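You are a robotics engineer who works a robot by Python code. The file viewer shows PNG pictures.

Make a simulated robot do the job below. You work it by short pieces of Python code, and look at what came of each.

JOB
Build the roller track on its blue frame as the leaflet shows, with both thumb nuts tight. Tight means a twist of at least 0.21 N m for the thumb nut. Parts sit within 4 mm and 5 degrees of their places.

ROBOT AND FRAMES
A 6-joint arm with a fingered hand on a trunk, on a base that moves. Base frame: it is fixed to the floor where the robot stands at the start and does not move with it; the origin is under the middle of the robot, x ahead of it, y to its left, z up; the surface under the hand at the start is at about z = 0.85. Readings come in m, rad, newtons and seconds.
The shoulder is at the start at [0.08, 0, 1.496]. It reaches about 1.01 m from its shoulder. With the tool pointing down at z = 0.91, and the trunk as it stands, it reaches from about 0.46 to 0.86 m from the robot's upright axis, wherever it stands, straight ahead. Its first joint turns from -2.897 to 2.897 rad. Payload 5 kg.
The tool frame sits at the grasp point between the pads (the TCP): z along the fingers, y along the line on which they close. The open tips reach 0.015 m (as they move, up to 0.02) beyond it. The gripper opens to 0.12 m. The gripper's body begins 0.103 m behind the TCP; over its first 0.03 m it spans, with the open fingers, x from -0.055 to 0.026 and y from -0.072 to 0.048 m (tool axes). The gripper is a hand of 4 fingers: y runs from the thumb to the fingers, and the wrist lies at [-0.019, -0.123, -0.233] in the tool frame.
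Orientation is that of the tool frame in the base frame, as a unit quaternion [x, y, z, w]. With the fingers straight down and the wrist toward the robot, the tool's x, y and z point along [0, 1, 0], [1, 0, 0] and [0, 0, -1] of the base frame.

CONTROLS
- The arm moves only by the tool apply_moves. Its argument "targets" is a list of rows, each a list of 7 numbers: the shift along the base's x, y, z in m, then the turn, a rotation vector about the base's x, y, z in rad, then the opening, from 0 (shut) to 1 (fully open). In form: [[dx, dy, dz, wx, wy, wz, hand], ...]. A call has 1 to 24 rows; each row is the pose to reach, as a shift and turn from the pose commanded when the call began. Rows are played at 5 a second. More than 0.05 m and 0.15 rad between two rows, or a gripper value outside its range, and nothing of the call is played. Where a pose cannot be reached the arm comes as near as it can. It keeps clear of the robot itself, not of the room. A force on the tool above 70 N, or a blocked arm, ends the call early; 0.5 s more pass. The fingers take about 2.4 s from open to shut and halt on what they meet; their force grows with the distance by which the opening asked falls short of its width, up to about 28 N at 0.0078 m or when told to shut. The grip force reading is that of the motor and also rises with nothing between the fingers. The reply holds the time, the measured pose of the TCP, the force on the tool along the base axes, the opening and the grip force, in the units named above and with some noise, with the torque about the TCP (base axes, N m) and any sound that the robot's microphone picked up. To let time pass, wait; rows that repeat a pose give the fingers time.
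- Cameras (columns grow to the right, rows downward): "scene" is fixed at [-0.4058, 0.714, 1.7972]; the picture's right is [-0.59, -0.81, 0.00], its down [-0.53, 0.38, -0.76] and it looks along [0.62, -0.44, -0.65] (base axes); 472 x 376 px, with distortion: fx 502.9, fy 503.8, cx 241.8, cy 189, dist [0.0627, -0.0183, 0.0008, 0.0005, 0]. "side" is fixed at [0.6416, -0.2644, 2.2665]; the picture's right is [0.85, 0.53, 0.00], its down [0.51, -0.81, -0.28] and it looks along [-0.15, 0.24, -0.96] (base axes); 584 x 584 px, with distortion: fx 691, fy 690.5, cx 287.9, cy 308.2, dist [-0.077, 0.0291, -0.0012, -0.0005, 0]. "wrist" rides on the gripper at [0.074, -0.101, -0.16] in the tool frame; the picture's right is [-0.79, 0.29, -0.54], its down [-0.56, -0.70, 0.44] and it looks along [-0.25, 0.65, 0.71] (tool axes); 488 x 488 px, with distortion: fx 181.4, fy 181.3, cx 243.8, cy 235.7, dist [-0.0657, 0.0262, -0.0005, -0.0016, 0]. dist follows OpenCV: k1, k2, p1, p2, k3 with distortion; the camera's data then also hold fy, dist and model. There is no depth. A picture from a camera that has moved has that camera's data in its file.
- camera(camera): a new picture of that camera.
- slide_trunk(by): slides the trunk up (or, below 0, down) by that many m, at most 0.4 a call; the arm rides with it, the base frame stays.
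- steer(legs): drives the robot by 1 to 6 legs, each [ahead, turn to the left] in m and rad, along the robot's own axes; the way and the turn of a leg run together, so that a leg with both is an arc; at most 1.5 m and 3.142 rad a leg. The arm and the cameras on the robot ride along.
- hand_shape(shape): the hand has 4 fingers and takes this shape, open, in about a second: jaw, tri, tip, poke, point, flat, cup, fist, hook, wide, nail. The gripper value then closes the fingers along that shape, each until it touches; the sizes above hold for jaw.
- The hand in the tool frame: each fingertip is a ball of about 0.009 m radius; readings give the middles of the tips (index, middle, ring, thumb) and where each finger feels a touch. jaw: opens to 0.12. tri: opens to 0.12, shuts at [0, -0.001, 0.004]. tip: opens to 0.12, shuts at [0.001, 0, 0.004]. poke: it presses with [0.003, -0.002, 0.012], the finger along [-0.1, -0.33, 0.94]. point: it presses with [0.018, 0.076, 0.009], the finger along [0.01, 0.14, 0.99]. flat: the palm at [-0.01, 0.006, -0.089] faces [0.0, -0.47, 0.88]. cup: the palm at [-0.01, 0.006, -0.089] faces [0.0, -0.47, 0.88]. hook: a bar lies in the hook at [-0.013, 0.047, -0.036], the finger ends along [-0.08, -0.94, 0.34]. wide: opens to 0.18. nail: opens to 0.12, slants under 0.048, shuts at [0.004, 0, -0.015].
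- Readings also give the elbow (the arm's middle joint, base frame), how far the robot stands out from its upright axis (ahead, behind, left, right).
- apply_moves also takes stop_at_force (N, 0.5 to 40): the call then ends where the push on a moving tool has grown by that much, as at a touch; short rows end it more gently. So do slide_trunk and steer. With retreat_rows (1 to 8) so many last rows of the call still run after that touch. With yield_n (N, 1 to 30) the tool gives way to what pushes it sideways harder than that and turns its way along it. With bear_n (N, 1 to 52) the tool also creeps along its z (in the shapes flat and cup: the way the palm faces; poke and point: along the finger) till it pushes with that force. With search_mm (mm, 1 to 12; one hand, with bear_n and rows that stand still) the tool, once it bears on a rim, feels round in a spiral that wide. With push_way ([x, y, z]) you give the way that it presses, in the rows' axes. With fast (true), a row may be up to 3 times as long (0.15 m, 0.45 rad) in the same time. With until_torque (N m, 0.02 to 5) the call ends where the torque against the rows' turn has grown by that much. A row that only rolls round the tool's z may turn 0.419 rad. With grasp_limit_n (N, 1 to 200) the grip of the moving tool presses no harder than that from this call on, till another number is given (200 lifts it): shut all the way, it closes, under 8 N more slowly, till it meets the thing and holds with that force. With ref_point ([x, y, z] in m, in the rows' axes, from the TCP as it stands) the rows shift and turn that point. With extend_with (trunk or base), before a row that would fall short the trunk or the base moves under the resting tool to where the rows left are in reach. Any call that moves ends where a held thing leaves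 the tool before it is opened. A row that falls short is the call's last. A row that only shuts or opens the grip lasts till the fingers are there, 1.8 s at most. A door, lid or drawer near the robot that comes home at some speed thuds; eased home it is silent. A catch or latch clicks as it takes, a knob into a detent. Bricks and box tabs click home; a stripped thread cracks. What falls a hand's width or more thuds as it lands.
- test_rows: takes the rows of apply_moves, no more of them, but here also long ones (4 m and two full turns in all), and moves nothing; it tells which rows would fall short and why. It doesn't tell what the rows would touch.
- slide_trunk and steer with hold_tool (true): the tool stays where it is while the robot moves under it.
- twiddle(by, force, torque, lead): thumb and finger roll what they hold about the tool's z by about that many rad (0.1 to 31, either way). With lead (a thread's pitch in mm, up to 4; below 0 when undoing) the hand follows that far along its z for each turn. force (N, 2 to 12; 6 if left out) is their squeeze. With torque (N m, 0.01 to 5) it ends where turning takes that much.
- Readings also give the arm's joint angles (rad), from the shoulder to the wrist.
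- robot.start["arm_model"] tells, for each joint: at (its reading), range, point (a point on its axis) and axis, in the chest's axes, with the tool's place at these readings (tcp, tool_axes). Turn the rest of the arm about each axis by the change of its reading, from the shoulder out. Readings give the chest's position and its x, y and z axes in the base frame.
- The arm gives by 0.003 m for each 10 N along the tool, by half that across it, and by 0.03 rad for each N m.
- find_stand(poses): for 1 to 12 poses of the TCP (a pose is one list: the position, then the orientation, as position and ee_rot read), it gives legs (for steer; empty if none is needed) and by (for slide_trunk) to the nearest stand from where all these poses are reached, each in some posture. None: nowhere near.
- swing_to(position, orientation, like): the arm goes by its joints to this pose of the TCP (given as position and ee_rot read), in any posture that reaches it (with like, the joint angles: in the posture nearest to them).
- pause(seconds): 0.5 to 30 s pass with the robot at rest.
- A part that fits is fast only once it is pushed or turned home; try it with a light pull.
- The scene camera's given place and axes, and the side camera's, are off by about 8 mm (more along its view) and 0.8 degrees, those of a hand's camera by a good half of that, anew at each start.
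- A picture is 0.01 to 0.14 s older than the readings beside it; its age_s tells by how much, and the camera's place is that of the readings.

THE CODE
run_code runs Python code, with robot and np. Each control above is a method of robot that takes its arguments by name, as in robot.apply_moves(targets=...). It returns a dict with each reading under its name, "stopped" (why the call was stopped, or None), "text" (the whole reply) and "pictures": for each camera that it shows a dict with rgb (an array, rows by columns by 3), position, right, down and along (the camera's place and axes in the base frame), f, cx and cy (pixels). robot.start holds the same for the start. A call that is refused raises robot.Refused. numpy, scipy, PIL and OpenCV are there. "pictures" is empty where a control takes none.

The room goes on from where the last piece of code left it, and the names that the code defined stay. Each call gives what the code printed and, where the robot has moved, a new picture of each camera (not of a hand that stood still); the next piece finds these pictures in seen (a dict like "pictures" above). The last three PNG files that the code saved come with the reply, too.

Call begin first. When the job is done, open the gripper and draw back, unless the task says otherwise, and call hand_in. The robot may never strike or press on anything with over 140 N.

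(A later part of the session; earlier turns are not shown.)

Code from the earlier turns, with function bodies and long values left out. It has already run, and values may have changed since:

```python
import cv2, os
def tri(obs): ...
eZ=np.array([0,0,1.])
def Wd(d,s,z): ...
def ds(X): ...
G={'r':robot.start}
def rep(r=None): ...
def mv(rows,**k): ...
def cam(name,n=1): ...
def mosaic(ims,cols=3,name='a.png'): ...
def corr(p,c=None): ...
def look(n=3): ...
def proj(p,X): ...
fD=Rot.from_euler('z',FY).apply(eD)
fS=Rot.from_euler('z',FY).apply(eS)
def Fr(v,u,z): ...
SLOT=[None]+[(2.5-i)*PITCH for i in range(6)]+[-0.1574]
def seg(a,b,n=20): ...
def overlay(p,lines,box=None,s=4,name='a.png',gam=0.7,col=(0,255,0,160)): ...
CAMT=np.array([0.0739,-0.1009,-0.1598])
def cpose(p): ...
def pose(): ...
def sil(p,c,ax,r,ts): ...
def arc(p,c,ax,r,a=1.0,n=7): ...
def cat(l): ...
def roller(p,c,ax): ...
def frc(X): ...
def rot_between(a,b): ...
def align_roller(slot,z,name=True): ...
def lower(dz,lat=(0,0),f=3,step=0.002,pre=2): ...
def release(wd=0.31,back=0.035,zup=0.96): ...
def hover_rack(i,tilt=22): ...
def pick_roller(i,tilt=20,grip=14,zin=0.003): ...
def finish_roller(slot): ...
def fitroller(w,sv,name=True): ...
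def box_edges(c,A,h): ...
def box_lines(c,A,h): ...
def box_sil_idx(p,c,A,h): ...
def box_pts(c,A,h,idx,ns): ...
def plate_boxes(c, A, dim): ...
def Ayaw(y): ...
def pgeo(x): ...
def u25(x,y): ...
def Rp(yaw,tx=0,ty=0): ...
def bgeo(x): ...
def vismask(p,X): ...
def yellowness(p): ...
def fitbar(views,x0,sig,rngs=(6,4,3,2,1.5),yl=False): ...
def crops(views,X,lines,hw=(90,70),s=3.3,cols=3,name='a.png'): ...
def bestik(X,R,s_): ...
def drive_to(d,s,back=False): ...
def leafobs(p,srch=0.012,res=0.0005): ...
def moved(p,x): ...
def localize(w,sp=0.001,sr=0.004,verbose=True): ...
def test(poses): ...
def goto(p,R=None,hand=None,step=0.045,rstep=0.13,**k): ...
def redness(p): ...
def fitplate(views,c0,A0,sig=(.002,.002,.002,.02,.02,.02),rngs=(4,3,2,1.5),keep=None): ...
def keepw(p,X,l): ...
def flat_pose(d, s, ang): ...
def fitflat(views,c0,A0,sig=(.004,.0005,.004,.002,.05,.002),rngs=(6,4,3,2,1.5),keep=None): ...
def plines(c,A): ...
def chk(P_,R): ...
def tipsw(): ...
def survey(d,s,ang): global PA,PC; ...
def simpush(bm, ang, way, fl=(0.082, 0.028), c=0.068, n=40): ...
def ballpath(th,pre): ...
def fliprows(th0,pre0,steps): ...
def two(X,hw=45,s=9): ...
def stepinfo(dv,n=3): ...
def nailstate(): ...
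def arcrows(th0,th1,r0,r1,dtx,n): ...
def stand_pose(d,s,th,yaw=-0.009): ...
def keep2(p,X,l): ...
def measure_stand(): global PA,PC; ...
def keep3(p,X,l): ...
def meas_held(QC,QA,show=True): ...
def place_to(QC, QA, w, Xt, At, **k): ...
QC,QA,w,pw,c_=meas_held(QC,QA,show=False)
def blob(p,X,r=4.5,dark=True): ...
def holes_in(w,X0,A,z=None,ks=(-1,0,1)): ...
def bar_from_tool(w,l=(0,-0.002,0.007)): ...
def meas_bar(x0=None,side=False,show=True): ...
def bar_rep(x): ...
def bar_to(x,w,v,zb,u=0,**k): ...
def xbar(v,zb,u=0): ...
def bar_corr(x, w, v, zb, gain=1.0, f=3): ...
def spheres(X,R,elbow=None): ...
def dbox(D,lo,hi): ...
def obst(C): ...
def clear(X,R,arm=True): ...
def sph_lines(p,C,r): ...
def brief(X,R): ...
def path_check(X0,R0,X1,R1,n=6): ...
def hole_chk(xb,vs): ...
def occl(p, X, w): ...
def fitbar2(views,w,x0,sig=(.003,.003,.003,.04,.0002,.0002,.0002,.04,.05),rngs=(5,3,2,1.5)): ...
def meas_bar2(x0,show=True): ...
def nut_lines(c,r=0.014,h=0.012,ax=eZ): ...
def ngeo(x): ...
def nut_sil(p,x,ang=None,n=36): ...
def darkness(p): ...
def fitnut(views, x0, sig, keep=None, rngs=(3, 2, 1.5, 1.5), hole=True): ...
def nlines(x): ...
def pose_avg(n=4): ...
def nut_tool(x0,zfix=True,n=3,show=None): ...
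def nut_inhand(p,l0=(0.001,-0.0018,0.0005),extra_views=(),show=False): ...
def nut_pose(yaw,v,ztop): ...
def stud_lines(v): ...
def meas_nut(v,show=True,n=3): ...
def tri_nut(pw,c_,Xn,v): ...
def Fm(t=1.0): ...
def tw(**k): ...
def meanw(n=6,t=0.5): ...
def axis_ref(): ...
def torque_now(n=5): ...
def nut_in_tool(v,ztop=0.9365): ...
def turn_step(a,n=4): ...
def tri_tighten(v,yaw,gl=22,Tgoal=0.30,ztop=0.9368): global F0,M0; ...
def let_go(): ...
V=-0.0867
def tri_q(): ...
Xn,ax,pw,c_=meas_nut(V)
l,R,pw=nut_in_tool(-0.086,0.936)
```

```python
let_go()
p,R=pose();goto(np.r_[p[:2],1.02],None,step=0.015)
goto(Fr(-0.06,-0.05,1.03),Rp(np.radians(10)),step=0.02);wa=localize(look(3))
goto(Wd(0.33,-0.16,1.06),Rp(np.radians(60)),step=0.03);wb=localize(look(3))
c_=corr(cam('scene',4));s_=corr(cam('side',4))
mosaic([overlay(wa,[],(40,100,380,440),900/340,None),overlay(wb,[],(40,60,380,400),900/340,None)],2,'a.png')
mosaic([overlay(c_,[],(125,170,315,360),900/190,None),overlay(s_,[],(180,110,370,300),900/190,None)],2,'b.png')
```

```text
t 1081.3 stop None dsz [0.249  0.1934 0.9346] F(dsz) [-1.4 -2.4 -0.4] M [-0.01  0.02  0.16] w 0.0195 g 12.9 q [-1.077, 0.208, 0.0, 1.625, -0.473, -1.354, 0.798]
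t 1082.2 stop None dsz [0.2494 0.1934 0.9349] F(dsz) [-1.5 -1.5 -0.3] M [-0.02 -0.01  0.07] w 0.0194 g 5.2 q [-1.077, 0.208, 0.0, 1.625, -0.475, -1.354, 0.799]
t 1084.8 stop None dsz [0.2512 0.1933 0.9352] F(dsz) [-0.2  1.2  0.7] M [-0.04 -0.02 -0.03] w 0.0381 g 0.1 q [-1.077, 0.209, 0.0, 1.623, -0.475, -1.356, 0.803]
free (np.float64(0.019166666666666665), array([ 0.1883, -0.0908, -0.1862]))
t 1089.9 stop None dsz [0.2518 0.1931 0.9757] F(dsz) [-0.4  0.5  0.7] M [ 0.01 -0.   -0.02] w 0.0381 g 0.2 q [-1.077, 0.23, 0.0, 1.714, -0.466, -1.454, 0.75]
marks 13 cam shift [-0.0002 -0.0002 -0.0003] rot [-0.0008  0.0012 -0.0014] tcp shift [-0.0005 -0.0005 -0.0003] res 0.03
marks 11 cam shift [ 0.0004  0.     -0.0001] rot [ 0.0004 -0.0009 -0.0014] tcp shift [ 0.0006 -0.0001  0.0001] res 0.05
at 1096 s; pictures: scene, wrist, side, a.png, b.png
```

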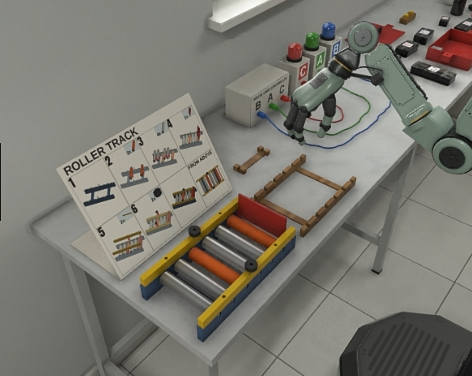

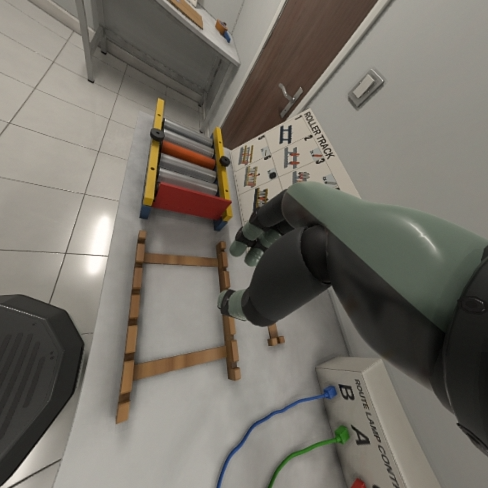

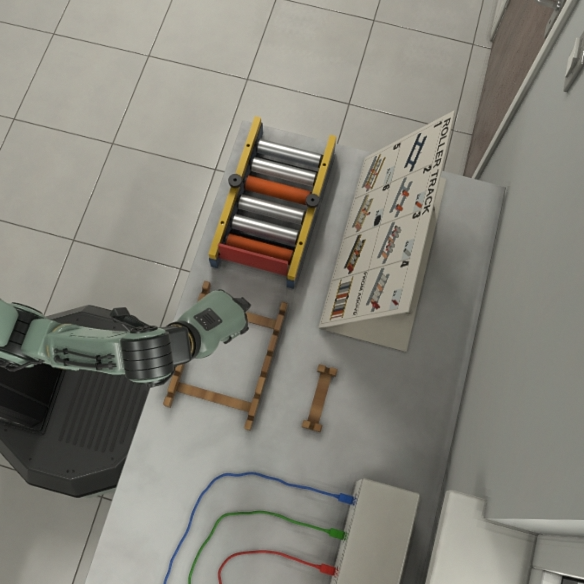

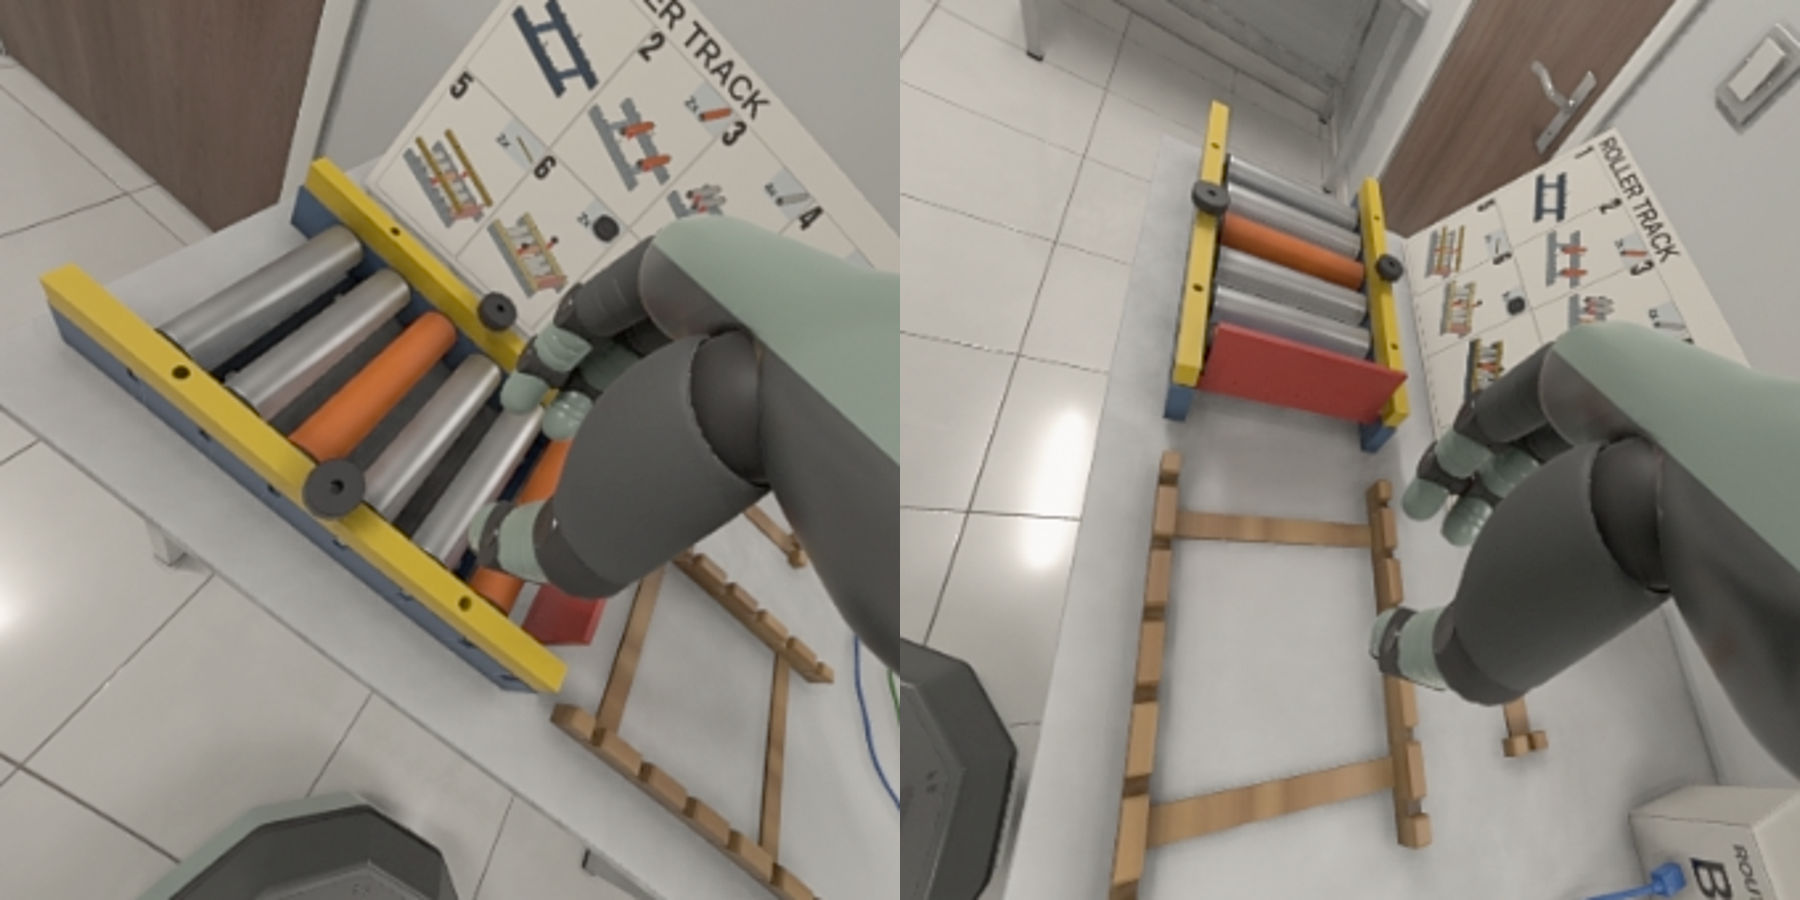

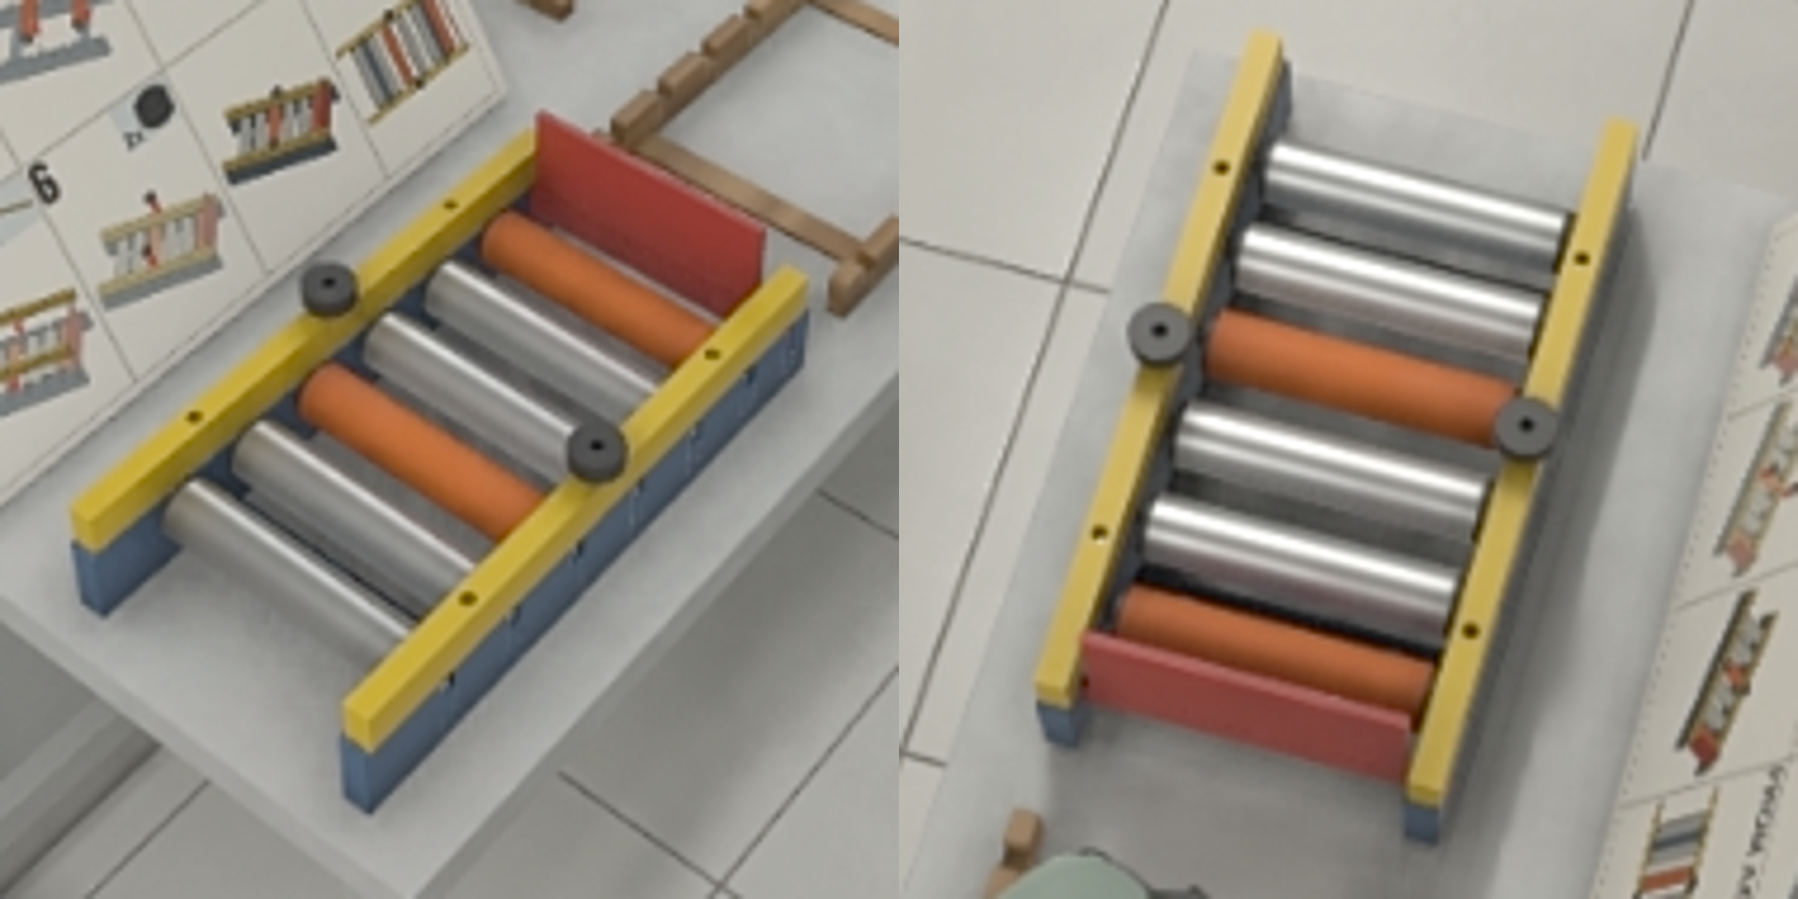

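```python
P_,R=pose();wq={'tcp':P_,'R':R}
for v in (0.0867,-0.0867):
    x=fitbar([wa,wb,c_,s_],xbar(v,0.8965),[.002,.002,.002,.02,.0002,.0002,.0002,.02,.05],rngs=(3,2,1.5),yl=True);bar_rep(x)
    ob=[(p,*blob(p,Fr(v,0,0.936),r_)[0]) for p,r_ in ((wa,3),(c_,2.2),(s_,3))];T,e=tri(ob);print('nut top',frc(T),np.round(e,4))
sg=np.sign(QA[:,0]@fD)
Q,A_=Fr(0,SLOT[7],0.876),np.c_[sg*fD,sg*fS,eZ]
for i in range(2): Q,A_=fitplate([redness(wb),redness(c_),redness(s_)],Q,A_,sig=(.002,.002,.002,.05,.02,.02),rngs=(3,2,1.5),keep=lambda p,X,l:l[:,2]>0.048)
print('stop',frc(Q),'lean',np.degrees(A_[:,2]@fS),'yaw',np.degrees(A_[:,0]@fS))
a=robot.start['pictures']['side']['rgb'];b=s_['rgb']
mosaic([cv2.resize(a,(900,900),interpolation=cv2.INTER_CUBIC),cv2.resize(b,(900,900),interpolation=cv2.INTER_CUBIC)],2,'a.png')
a=robot.start['pictures']['scene']['rgb'];b=c_['rgb']
mosaic([cv2.resize(a,(944,752),interpolation=cv2.INTER_CUBIC),cv2.resize(b,(944,752),interpolation=cv2.INTER_CUBIC)],2,'b.png')
```

```text
[ 0.4231  0.1915  0.9086  1.5617  0.1711  0.007   0.0117  0.0012 -0.0187] 0.042868944751960174
[ 0.4231  0.1915  0.9085  1.5617  0.171   0.007   0.0116  0.0009 -0.0191] 0.0447568684790479
bottom holes [array([ 0.0866, -0.0966,  0.897 ]), array([ 0.0868, -0.0002,  0.8969]), array([0.087 , 0.0962, 0.8968])] roll deg -1.1
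nut top [ 0.086  -0.0004  0.9364] [0.0003 0.0001 0.0002]
[0.25   0.1932 0.9087 1.5688 0.1713 0.0068 0.0117 0.0004 0.0483] 0.12715581983732813
[ 0.25    0.1931  0.9087  1.5686  0.1714  0.0068  0.0116 -0.      0.0553] 0.11324074712731236
bottom holes [array([-0.0868, -0.0962,  0.8972]), array([-0.0872,  0.0002,  0.8972]), array([-0.0877,  0.0966,  0.8972])] roll deg 3.2
nut top [-0.0855 -0.0002  0.9361] [0.0002 0.0001 0.0001]
plate dx [ 0.0008 -0.0009  0.0005  0.0093 -0.0116  0.0104] res 0.17
plate dx [ 0.0003 -0.0004  0.     -0.0057 -0.0015 -0.0003] res 0.16
stop [-0.0011 -0.1561  0.8765] lean 0.20696057231471207 yaw -0.5779937557585432
at 1096 s; pictures: a.png, b.png
```

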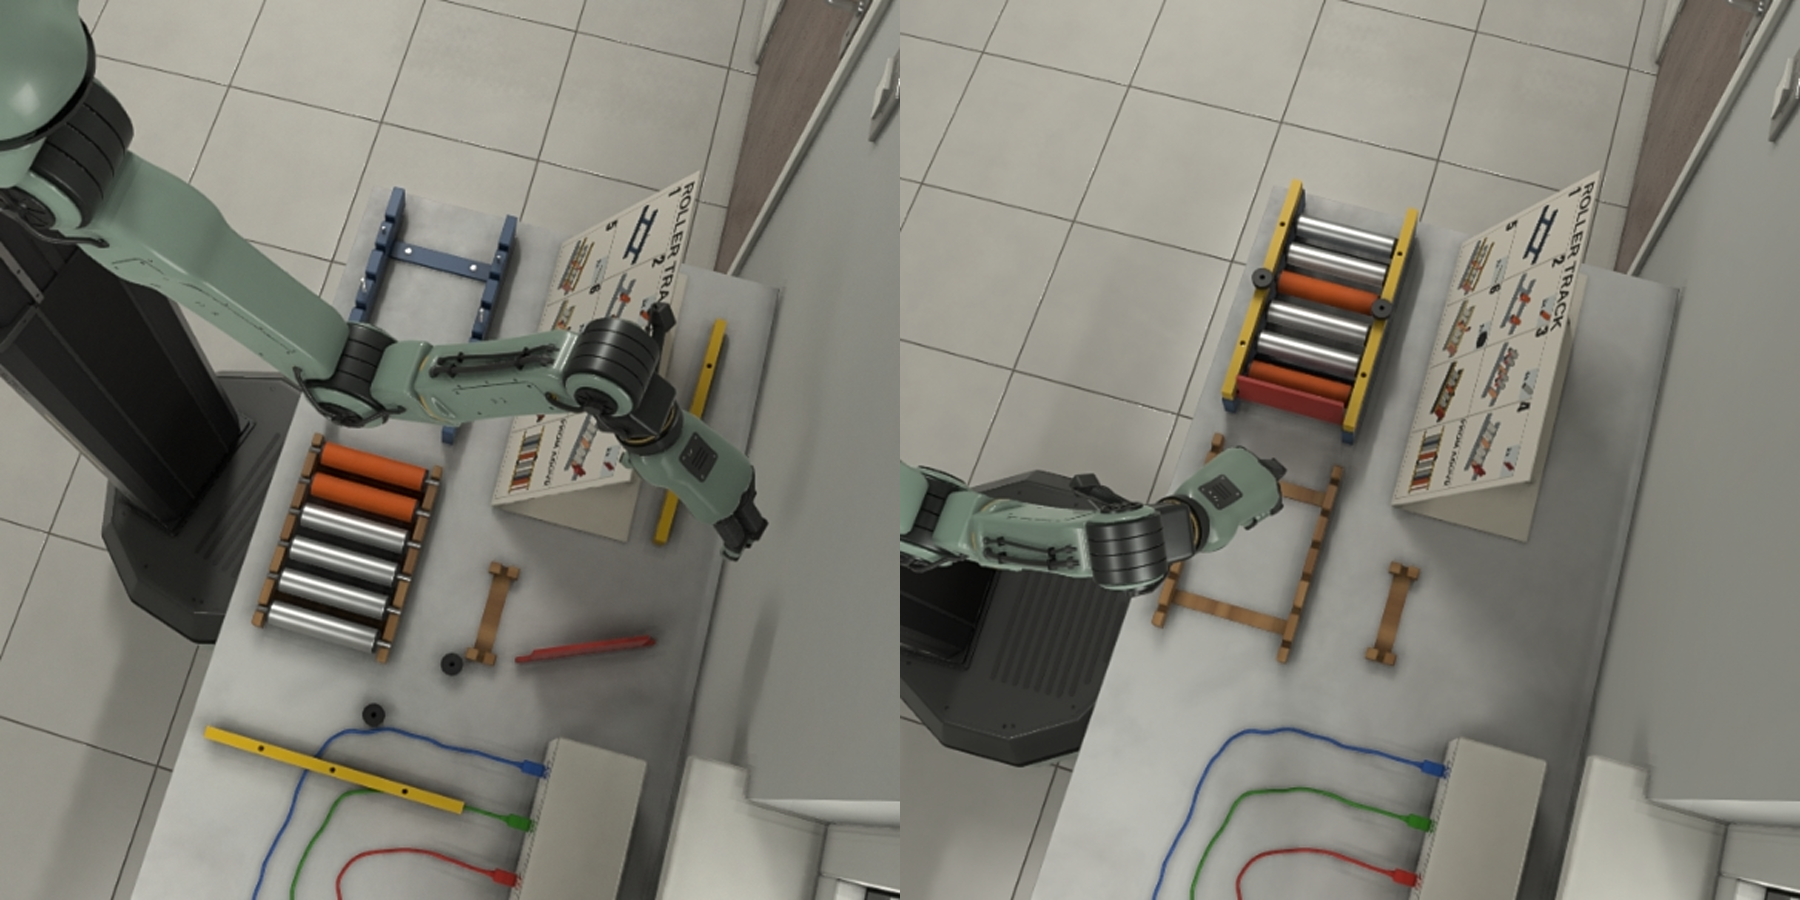

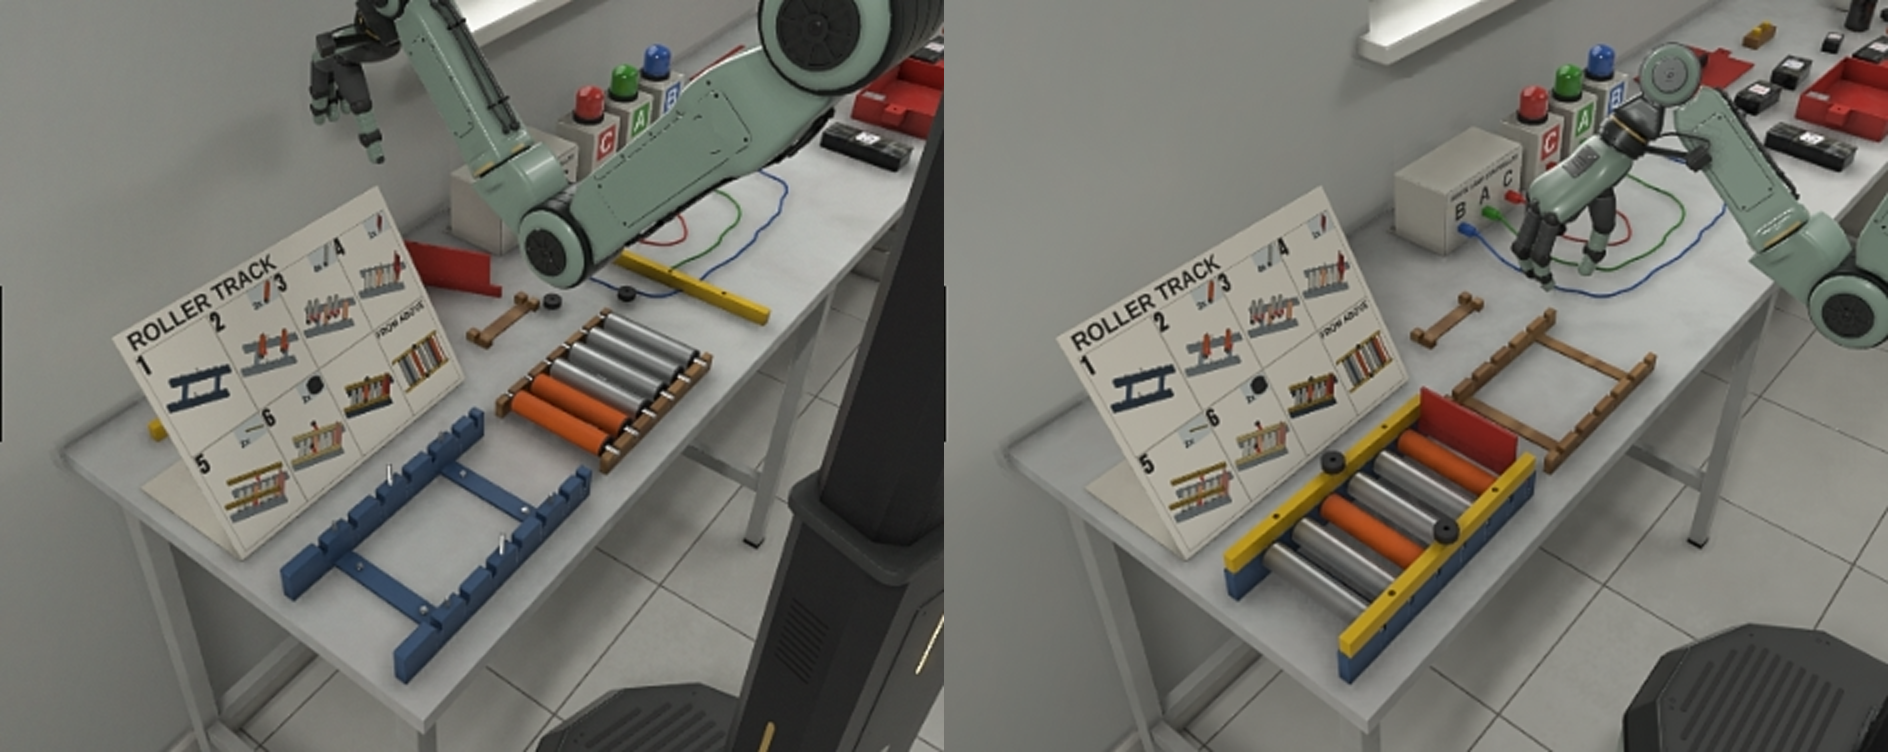

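```python
Rv=Rp(np.radians(75),-25,0);Xv=Wd(0.31,-0.045,0.975)
print(brief(Xv,Rv),test([(Xv,Rv)]),ds(Xv+Rv@CAMT))
P_,R=pose();print(path_check(P_,R,Xv,Rv))
ims=[]
for p,u,hw in ((c_,0.171,13),(wb,-0.171,13)):
    for v in (-0.0872,0.0866):
        X=Fr(v,u,0.90);uv=proj(p,X)[0].astype(int)
        L=[seg(Fr(v+a,u,0.85),Fr(v+a,u,0.9205),10) for a in(-0.0072,0.0072)]
        ims.append(overlay(p,L,(uv[0]-hw,uv[1]-hw-3,uv[0]+hw,uv[1]+hw+3),18,None))
mosaic(ims,4)
```

```text
({'stop': (0.046, 0)}, (array([-0.04, -0.07,  0.  ,  1.87,  1.01, -1.4 , -1.21]), np.float64(0.0), np.float64(0.61))) every row is in reach
fingertips at the last pose, as now bent (base frame): [[0.297, 0.074, 0.983], [0.32, 0.075, 0.984], [0.343, 0.012, 1.031], [0.31, 0.02, 0.959]] [ 0.1975 -0.1794  1.0772]
{'stop': (0.046, 0, np.float64(1.0))}
at 1096 s; pictures: scene, wrist, side, a.png
```

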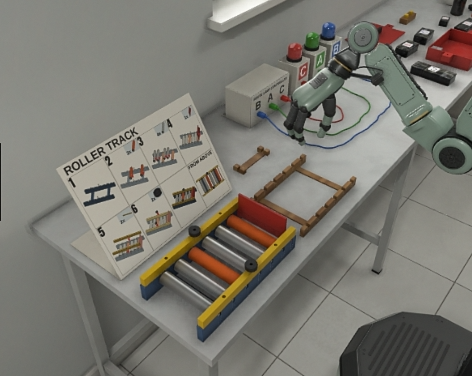

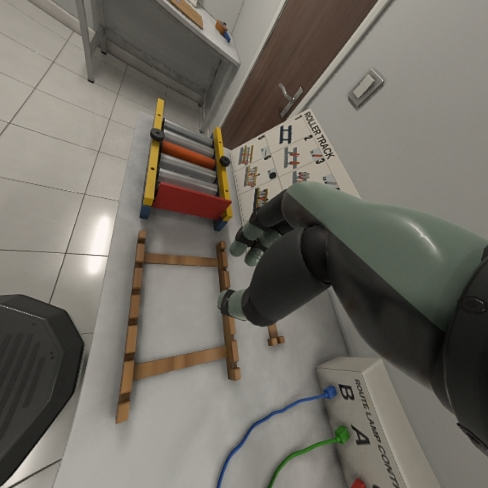

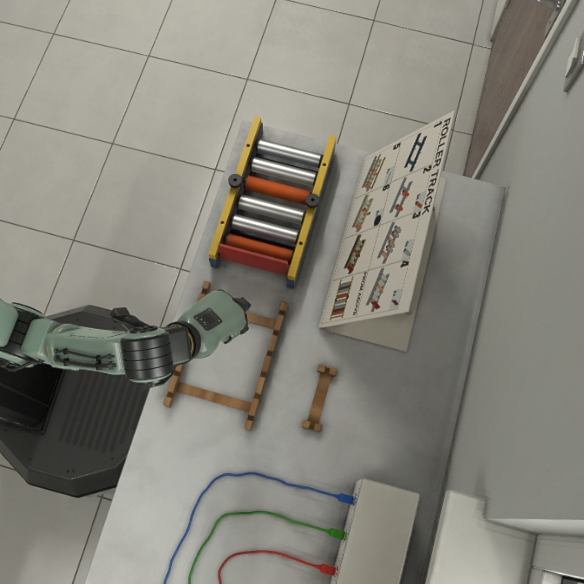

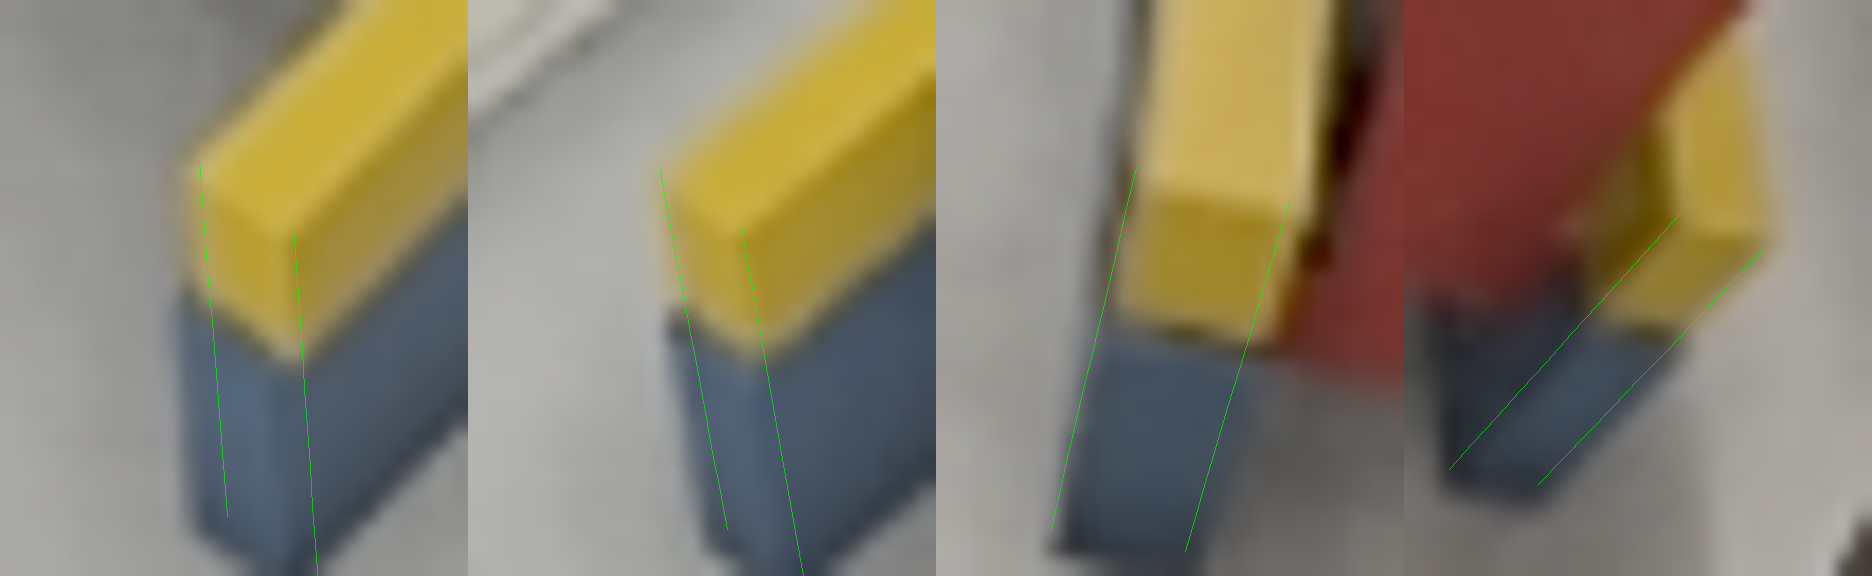

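```python
goto(Wd(0.36,-0.25,1.10),Rp(np.radians(20)),hand=1.0,step=0.025);rep()
G['r']=robot.steer(legs=[[-0.12,0]]);rep()
G['r']=robot.pause(seconds=2);print(G['r']['width'])
c_=corr(cam('scene',3));s_=corr(cam('side',3))
mosaic([overlay(c_,[],(125,170,315,360),4.5,None),overlay(s_,[],(180,110,370,300),4.5,None)],2,'a.png')
```

```text
t 1097.6 stop None dsz [ 0.36   -0.2489  1.0992] F(dsz) [-0.2 -0.3 -0.1] M [ 0.01 -0.01  0.03] w 0.1186 g 0.1 q [0.129, 0.091, 0.0, 2.335, 0.276, -1.824, -0.298]
t 1099.5 stop None dsz [ 0.2394 -0.2521  1.1001] F(dsz) [ 0.1 -0.1  0.4] M [ 0.01 -0.    0.01] w 0.1186 g 0.1 q [0.129, 0.091, 0.0, 2.337, 0.274, -1.824, -0.298]
0.1186
at 1102 s; pictures: scene, wrist, side, a.png
```

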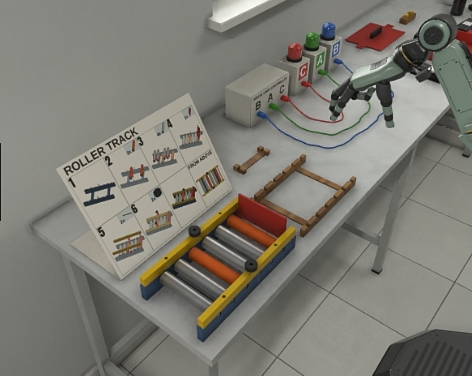

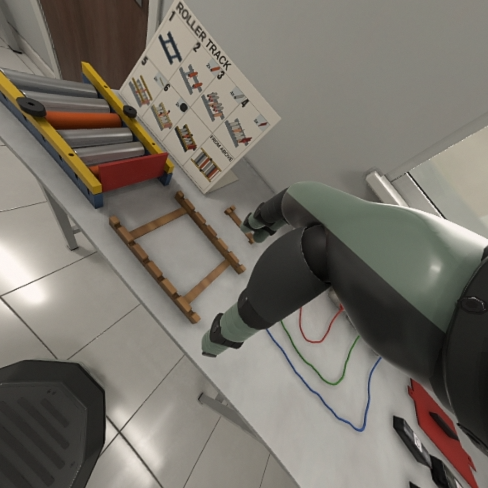

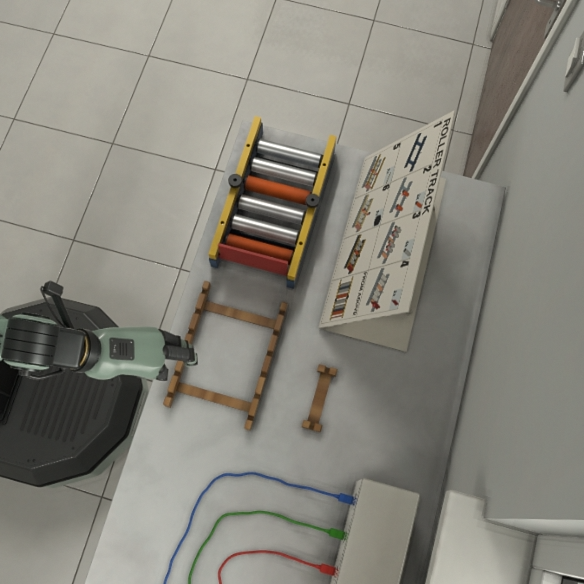

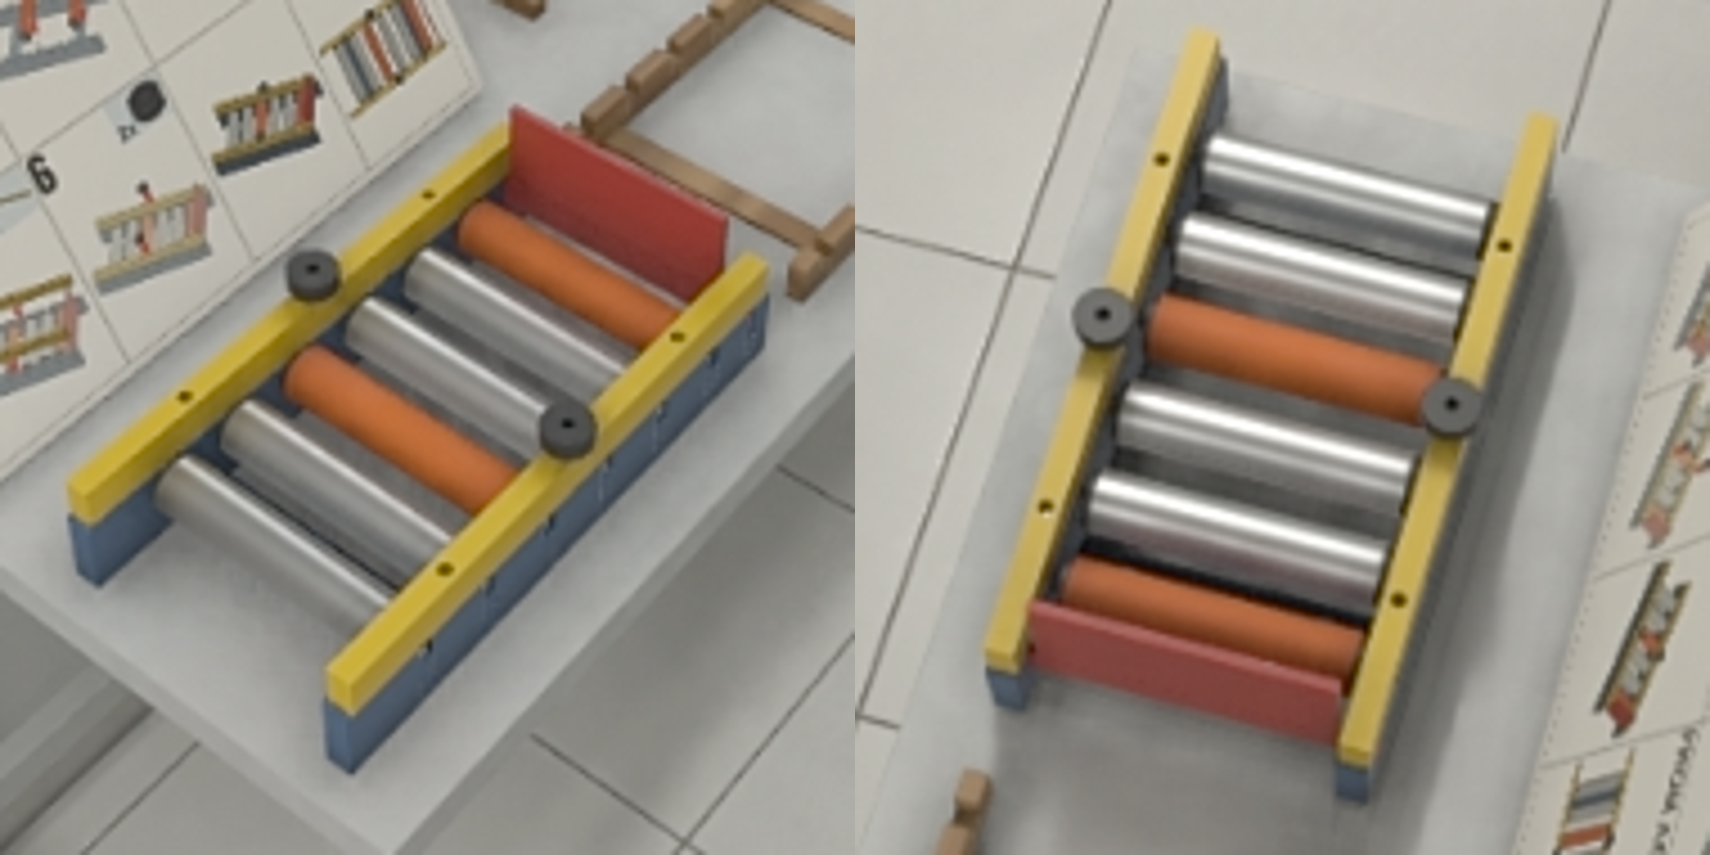

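Request:
hand_in()

```text
Handed in.
```

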